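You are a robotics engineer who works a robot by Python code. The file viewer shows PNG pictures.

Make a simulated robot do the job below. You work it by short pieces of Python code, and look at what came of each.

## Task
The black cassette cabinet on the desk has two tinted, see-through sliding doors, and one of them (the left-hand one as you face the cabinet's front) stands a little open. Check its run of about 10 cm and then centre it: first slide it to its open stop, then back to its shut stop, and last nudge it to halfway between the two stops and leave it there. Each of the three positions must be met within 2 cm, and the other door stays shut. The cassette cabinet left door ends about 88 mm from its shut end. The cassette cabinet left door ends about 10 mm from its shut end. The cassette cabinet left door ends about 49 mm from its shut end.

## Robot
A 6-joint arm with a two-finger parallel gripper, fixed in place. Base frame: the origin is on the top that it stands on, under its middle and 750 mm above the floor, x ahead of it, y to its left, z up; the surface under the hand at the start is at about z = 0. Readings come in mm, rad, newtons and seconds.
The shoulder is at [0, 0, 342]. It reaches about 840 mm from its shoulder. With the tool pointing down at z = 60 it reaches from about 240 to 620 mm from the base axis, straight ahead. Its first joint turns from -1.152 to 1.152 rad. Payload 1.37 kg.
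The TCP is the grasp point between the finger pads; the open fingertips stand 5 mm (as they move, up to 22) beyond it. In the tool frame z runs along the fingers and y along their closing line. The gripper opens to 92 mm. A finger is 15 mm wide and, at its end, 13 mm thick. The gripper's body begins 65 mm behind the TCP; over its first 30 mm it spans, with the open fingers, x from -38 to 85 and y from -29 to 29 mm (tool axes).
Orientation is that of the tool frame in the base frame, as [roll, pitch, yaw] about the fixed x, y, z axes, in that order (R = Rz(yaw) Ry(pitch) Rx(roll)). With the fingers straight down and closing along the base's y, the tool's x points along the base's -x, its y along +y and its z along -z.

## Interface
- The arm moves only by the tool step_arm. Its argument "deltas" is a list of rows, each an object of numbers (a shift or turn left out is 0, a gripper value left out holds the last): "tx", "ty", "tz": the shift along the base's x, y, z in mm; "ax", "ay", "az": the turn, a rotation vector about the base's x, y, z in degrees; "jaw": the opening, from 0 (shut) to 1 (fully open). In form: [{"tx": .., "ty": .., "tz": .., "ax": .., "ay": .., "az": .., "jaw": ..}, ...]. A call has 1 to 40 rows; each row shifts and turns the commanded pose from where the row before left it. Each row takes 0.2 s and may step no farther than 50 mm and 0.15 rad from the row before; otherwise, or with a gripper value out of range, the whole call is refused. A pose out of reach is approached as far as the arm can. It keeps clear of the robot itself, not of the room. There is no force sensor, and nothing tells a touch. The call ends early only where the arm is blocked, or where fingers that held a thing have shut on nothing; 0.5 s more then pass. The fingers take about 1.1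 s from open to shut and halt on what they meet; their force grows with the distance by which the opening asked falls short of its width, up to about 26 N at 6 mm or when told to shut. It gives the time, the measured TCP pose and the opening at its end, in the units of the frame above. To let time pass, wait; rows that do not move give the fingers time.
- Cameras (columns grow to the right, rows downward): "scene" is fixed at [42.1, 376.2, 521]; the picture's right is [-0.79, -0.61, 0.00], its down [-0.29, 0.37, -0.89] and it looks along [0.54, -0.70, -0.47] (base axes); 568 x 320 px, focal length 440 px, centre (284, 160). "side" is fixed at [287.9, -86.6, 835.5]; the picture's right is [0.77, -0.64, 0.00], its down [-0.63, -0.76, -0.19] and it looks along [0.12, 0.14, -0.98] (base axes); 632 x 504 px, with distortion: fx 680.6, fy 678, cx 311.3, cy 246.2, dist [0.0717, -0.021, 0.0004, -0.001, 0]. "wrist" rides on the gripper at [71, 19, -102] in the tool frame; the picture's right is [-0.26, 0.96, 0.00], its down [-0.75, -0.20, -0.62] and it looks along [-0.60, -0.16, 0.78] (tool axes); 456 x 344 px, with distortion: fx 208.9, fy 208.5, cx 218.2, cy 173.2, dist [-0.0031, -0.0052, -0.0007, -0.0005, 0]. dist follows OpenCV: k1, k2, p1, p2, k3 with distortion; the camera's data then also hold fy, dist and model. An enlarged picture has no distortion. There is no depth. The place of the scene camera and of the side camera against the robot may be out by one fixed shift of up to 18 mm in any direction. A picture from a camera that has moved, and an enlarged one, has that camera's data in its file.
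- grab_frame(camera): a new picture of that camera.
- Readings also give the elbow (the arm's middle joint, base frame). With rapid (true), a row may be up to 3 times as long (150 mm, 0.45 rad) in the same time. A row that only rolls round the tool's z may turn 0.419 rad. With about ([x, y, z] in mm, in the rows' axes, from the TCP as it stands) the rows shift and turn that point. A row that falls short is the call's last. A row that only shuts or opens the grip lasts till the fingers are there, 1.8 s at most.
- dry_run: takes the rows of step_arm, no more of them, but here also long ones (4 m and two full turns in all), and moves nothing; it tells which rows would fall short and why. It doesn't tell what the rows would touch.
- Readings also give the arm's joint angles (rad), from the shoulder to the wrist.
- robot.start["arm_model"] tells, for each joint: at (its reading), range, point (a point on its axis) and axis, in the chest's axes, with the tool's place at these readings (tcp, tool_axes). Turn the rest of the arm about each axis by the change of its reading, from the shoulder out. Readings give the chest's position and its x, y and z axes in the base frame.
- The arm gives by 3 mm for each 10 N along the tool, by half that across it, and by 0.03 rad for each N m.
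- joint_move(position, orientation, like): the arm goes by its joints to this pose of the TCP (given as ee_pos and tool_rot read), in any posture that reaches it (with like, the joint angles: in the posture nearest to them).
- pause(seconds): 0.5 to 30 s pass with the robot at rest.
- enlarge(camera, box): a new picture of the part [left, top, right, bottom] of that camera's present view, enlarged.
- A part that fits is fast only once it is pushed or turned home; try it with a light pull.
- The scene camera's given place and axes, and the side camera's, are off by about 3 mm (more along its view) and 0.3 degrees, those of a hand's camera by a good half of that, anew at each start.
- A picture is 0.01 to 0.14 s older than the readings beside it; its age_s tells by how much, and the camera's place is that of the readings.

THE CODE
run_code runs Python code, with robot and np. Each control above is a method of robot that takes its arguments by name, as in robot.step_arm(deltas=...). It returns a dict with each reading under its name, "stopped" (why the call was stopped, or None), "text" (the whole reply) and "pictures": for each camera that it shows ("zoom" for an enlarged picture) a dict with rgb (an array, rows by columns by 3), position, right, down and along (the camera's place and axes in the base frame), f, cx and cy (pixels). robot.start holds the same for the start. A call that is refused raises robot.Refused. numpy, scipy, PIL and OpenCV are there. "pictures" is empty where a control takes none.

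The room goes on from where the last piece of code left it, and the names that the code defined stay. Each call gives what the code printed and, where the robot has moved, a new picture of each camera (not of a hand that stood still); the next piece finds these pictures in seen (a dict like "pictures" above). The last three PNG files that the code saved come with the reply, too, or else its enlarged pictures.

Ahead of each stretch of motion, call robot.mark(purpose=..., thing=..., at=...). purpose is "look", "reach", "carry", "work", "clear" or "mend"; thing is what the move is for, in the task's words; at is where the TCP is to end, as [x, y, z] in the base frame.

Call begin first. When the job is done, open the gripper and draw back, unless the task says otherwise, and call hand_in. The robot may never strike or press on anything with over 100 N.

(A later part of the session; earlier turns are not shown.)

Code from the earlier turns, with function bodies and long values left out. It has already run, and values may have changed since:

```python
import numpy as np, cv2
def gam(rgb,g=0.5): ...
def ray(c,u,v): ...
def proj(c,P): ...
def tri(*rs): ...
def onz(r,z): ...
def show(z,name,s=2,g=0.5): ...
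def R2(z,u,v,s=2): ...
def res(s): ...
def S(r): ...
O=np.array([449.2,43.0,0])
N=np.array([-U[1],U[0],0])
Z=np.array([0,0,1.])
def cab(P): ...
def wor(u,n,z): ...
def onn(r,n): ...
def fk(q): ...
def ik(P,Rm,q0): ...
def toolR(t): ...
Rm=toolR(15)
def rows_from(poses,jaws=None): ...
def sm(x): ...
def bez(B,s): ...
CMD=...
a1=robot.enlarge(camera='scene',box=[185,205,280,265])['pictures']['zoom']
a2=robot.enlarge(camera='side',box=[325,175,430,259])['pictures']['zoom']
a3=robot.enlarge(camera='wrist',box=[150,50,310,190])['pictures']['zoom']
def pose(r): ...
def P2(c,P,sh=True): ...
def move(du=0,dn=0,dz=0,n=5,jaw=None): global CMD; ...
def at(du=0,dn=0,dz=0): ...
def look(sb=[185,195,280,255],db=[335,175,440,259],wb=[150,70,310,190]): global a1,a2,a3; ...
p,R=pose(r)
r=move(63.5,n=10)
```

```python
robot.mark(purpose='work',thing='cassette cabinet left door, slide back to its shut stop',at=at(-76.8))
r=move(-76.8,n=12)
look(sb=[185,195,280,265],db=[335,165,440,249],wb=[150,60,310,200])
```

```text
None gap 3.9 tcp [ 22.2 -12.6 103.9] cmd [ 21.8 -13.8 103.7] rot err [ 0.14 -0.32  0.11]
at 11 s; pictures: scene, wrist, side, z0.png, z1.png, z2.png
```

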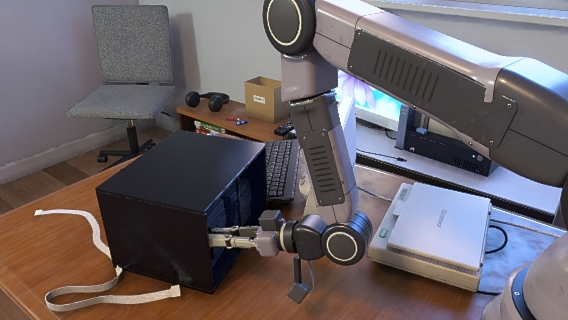

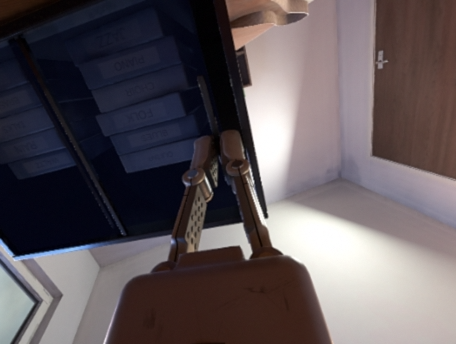

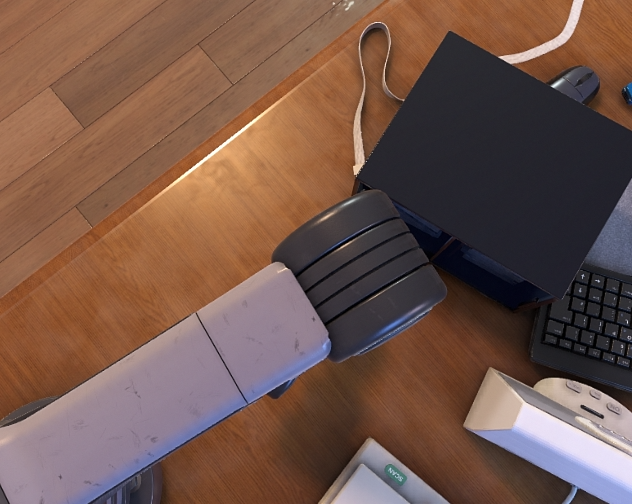

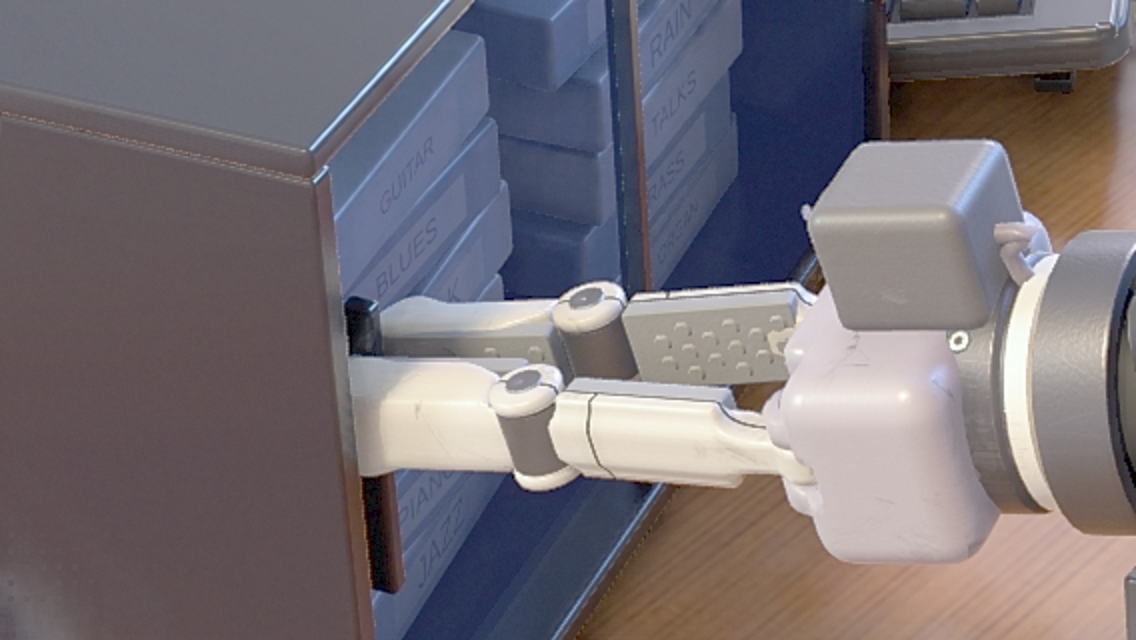

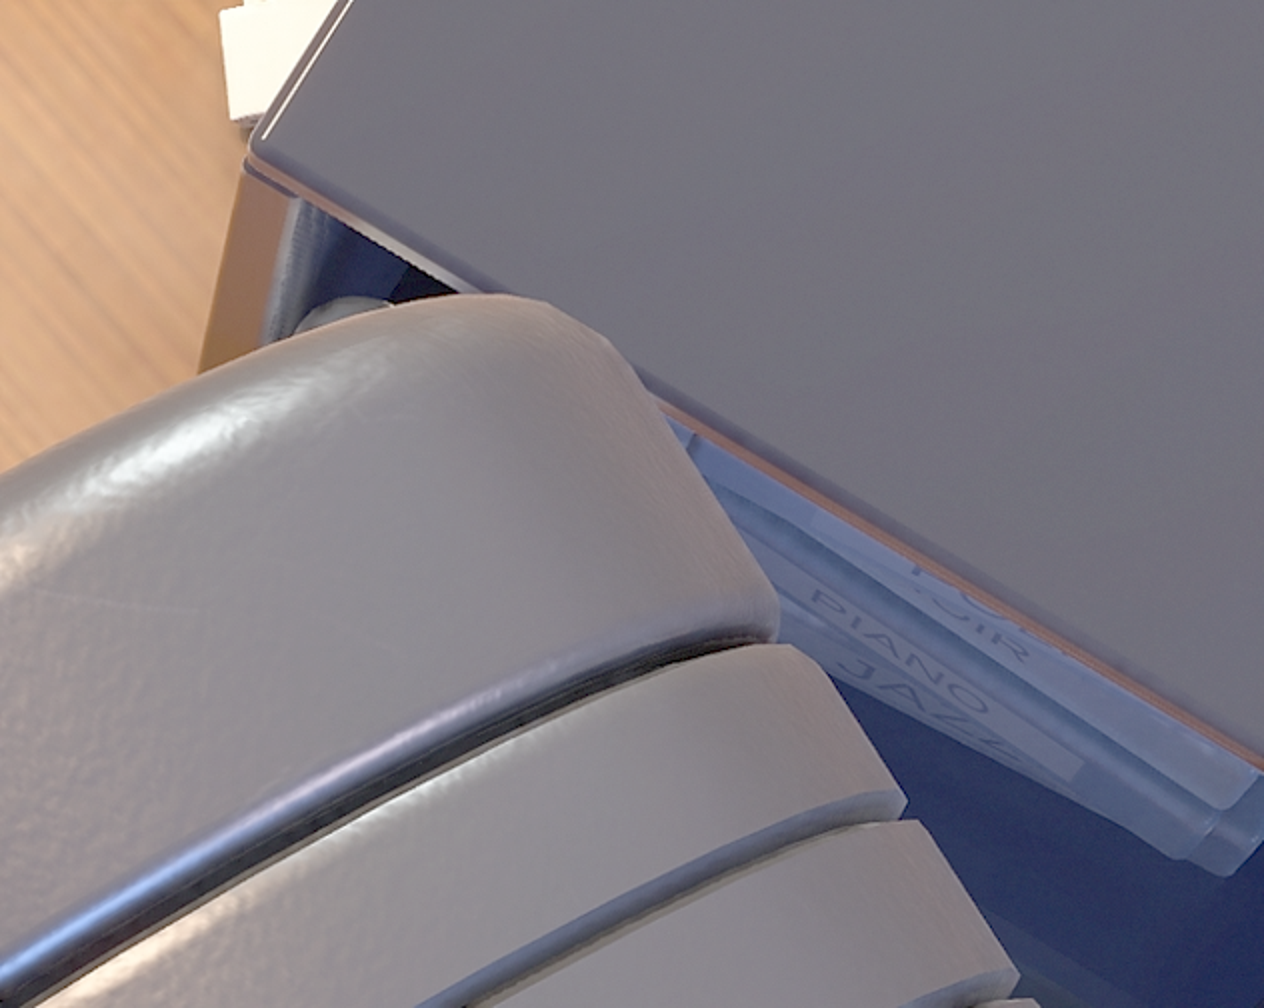

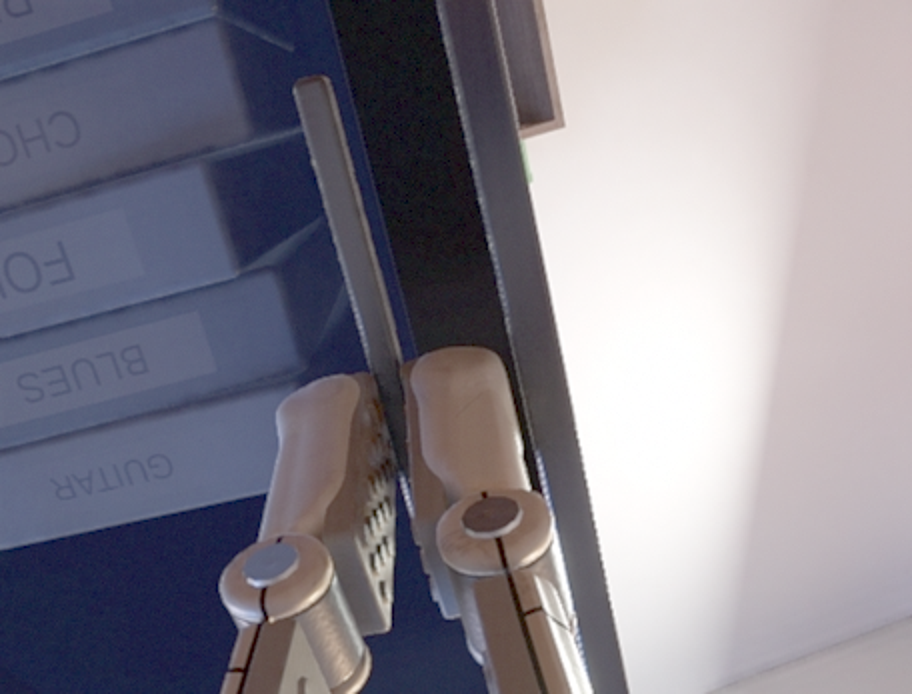

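```python
print('wrist: handle',cab(onn(R2(a3,311,78),4.9)),'edge',cab(onn(R2(a3,362,130),11.5)),'wall',cab(onn(R2(a3,480,200),0)),cab(onn(R2(a3,531,200),0)))
print('scene: handle top',cab(onz(S(R2(a1,373,305)),110.9)))
```

```text
wrist: handle [22.   4.9 54.7] edge [18.3 11.5 61.8] wall [ 5.6 -0.  72.6] [-0.2  0.  74.1]
scene: handle top [ 21.9   4.5 110.9]
at 11 s; pictures: none, as the robot has not moved
```

```python
robot.mark(purpose='work',thing='cassette cabinet left door, nudge to halfway',at=at(37.8))
r=move(37.8,n=7)
look(sb=[190,180,285,255],db=[345,170,465,266],wb=[150,60,360,200])
```

```text
None gap 3.9 tcp [ 60.4 -14.4 103.3] cmd [ 59.6 -13.8 103.7] rot err [ 0.14 -0.26  0.17]
at 13 s; pictures: scene, wrist, side, z0.png, z1.png, z2.png
```

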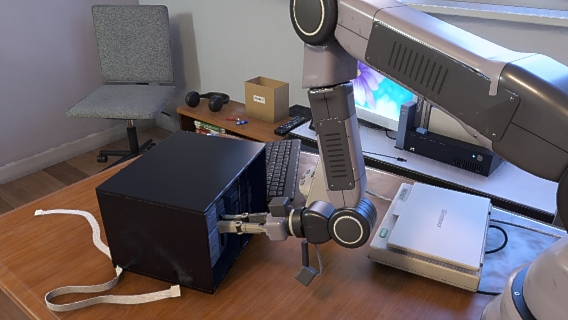

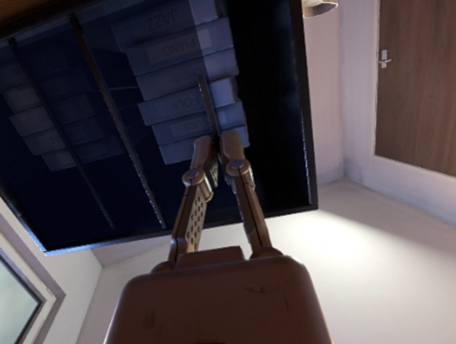

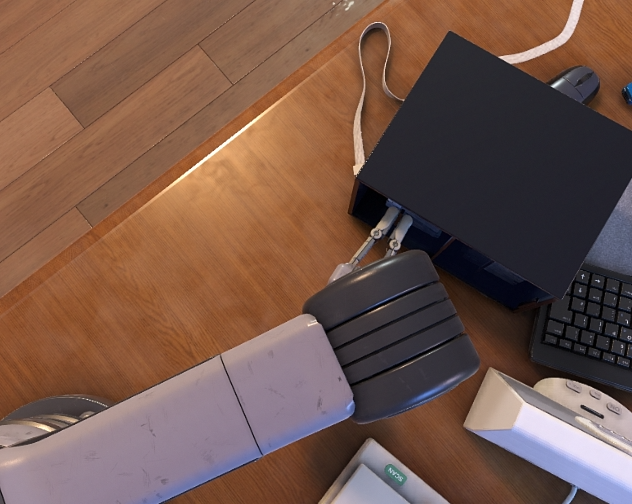

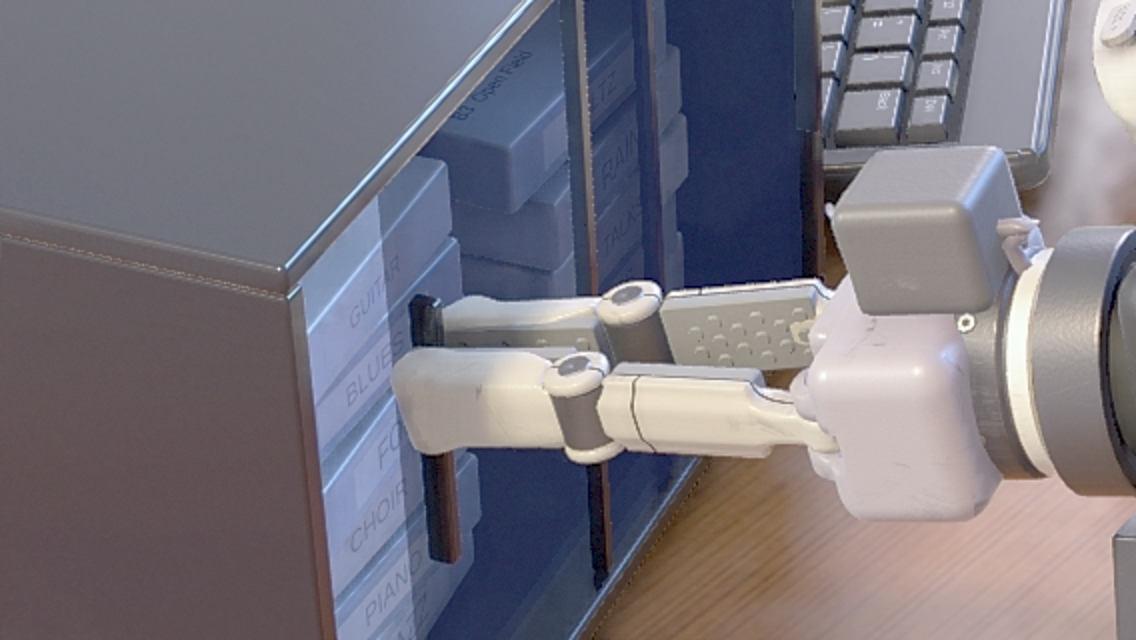

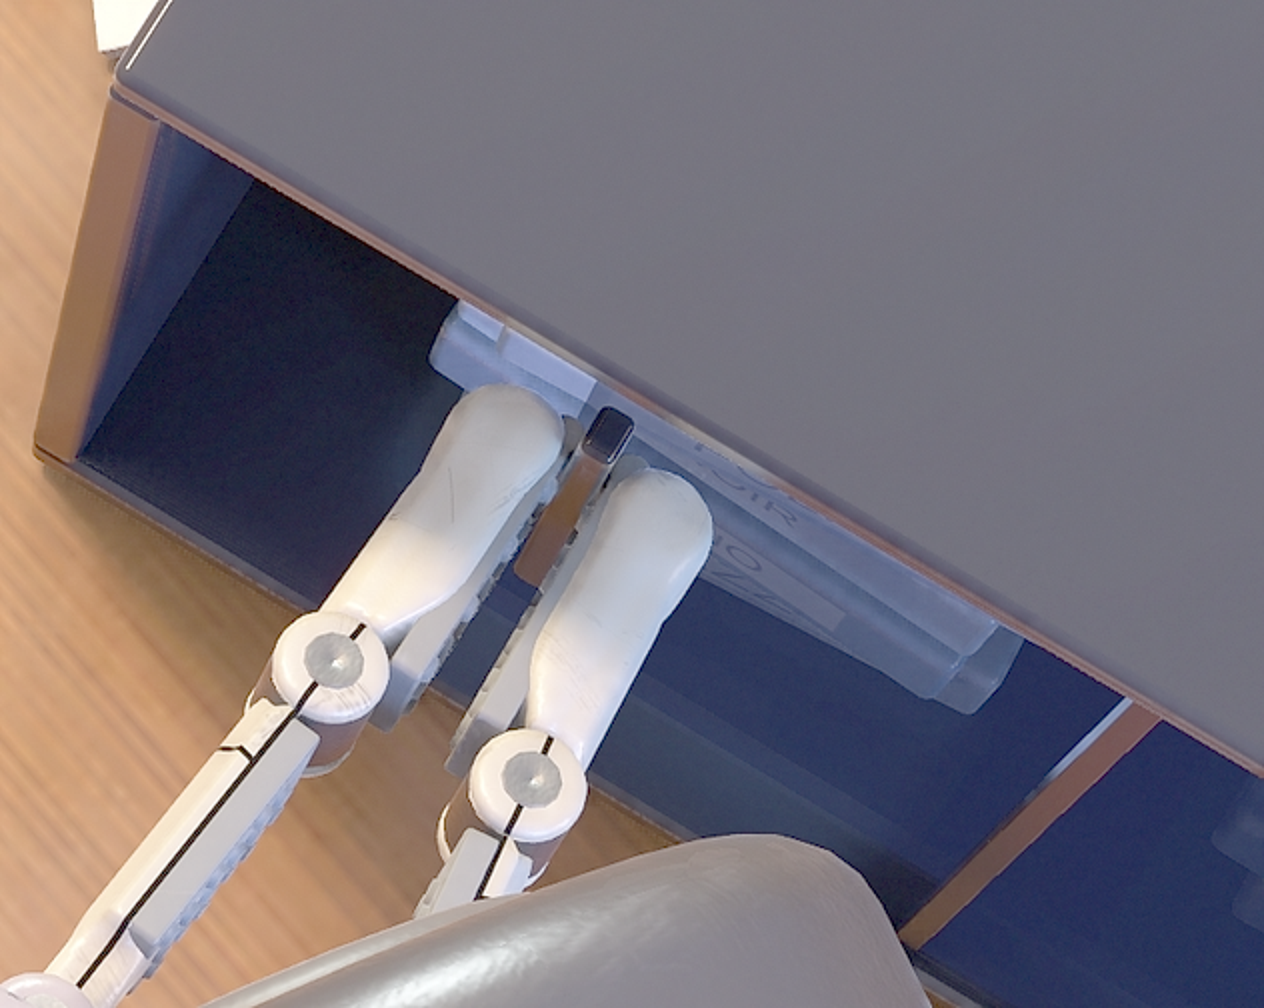

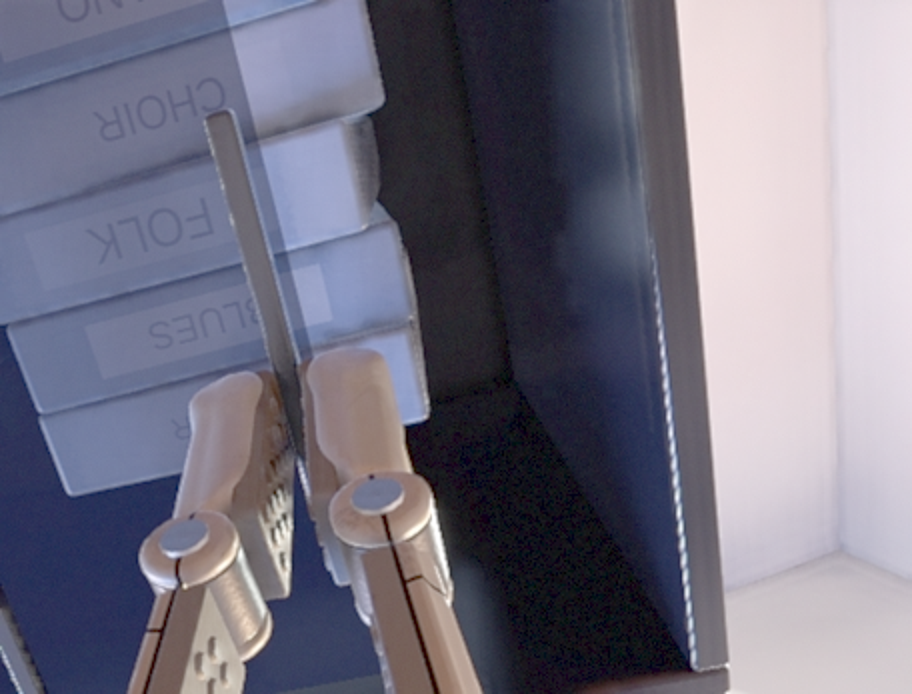

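```python
e=cab(onn(S(R2(a2,597,383)),11.5)); wl=cab(onn(S(R2(a2,160,122)),0))
print('handle',cab(onz(S(R2(a2,608,434)),110.9)),'edge',e,'wall',wl,'open',e[0]-wl[0])
Bc=[np.zeros(3),-35*N,-55*N+15*Z,-60*N+60*Z]
n=8; ts=np.linspace(0,1,n+1)
ps=[(bez(Bc,0.3*t+0.7*sm(t)),Rm) for t in ts]
js=[0.25,0.25,0.25,0.25,0.4,0.6,0.8,1,1]
rows=[dict(jaw=0.25)]+rows_from(ps,js)
dr=robot.dry_run(deltas=rows)['text']; print(dr,[cab(O+p_[0]).tolist() for p_ in ps])
if abs(e[0]-wl[0]-49)<4 and 'every row is in reach' in dr:
    robot.mark(purpose='clear',thing='cassette cabinet left door',at=at(0,-60,60))
    r=robot.step_arm(deltas=rows); CMD=CMD+Bc[3]; print(r['text'])
    look(sb=[180,130,300,300],db=[335,160,575,330],wb=[20,0,330,200])
```

```text
handle [ 57.9   7.5 110.9] edge [ 54.2  11.5 111. ] wall [  5.1  -0.  151. ] open 49.1
every row is in reach [[0.0, 0.0, 0.0], [-0.0, -6.9, 0.2], [0.0, -17.8, 1.6], [0.0, -30.0, 5.6], [0.0, -41.2, 13.1], [-0.0, -50.0, 24.4], [0.0, -55.7, 38.1], [-0.0, -58.8, 51.3], [0.0, -60.0, 60.0]]
clock: 15.9
ee_pos: [398.9, -35.6, 163.7]
tool_rot: [-3.14, 1.309, -2.825]
finger_gap: 91.8
joint angles: [0.403, 1.089, 0.0, 2.492, -0.691, -1.646, -0.284]
elbow: [305.2, -129.8, 478.0]
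joints allow a turn about the tool's z of: [3.142, -2.618]
chest position: [-0.1, 0.2, 342.2]
chest axes: [[1.0, 0.0, 0.0], [0.0, 1.0, 0.0], [0.0, 0.0, 1.0]]
at 16 s; pictures: scene, wrist, side, z0.png, z1.png, z2.png
```

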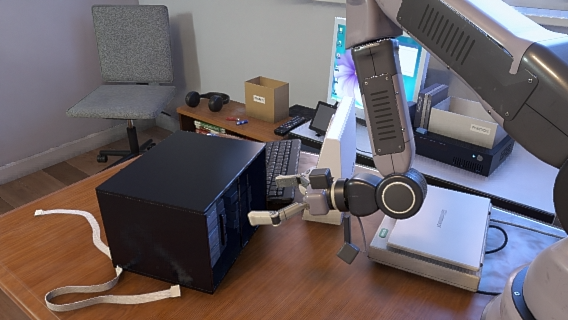

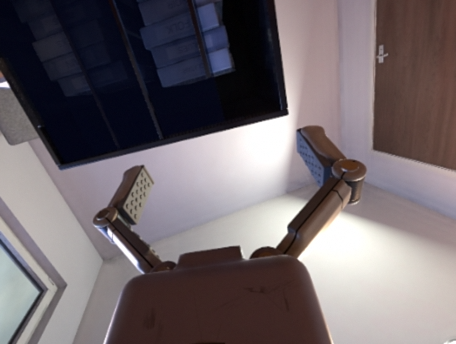

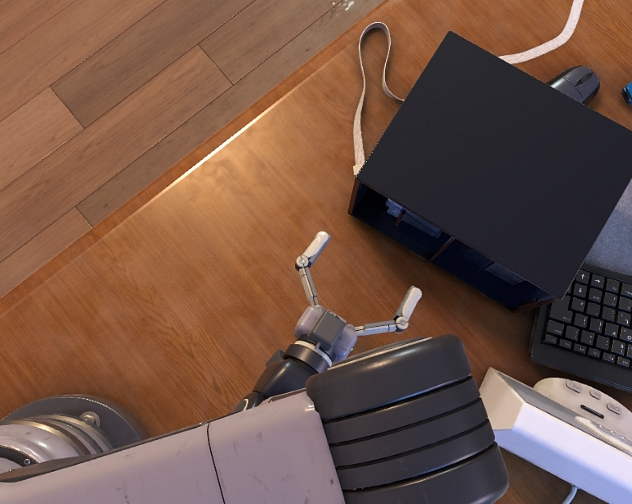

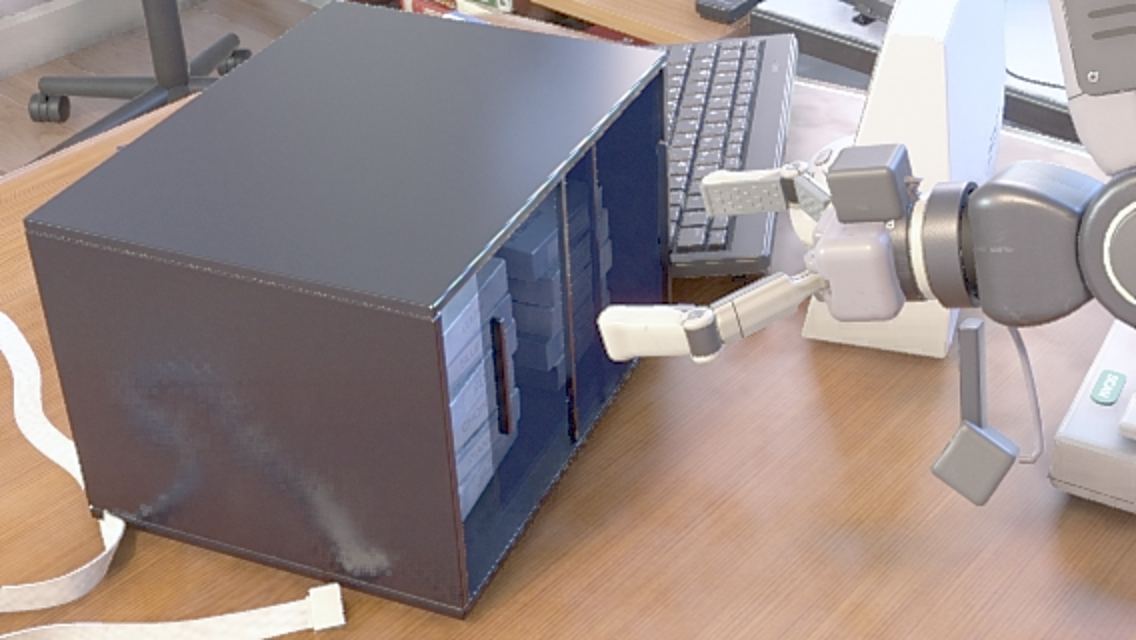

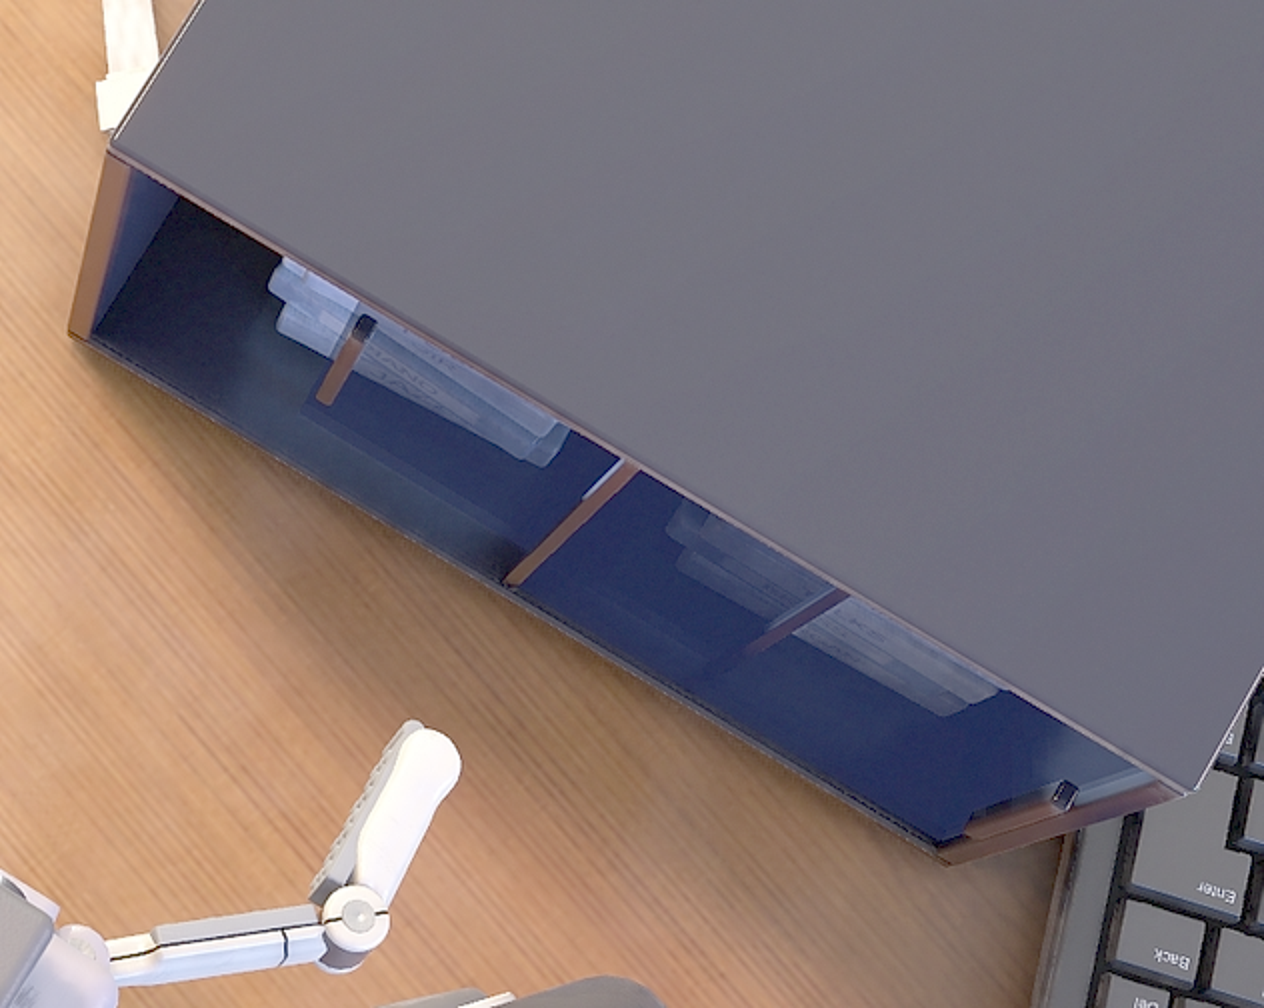

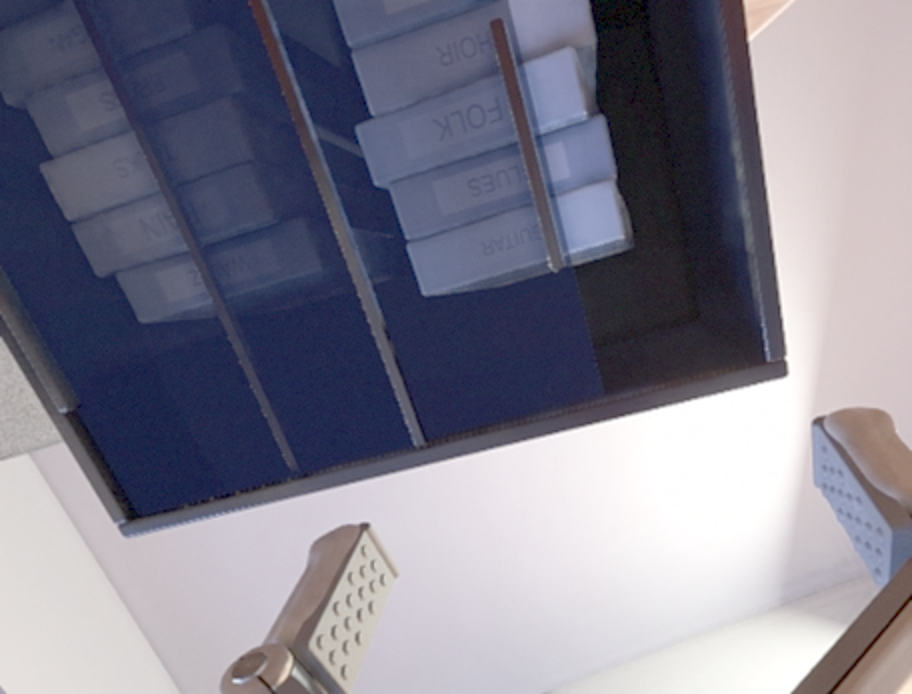

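```python
print('left edge',cab(onn(S(R2(a2,360,302)),11.5)),'wall',cab(onn(S(R2(a2,133,168)),0)),'right handle',cab(onz(S(R2(a2,1065,795)),110.8)),'corners',cab(onz(S(R2(a2,109,146)),157.5)),cab(onz(S(R2(a2,1195,791)),157.5)))
```

```text
left edge [ 55.6  11.5 111.6] wall [  5.4  -0.  150.6] right handle [225.2  -0.5 110.8] corners [-1.000e-01 -7.000e-01  1.575e+02] [235.    0.4 157.5]
at 16 s; pictures: none, as the robot has not moved
```

Request:
hand_in()

```text
Handed in.
```

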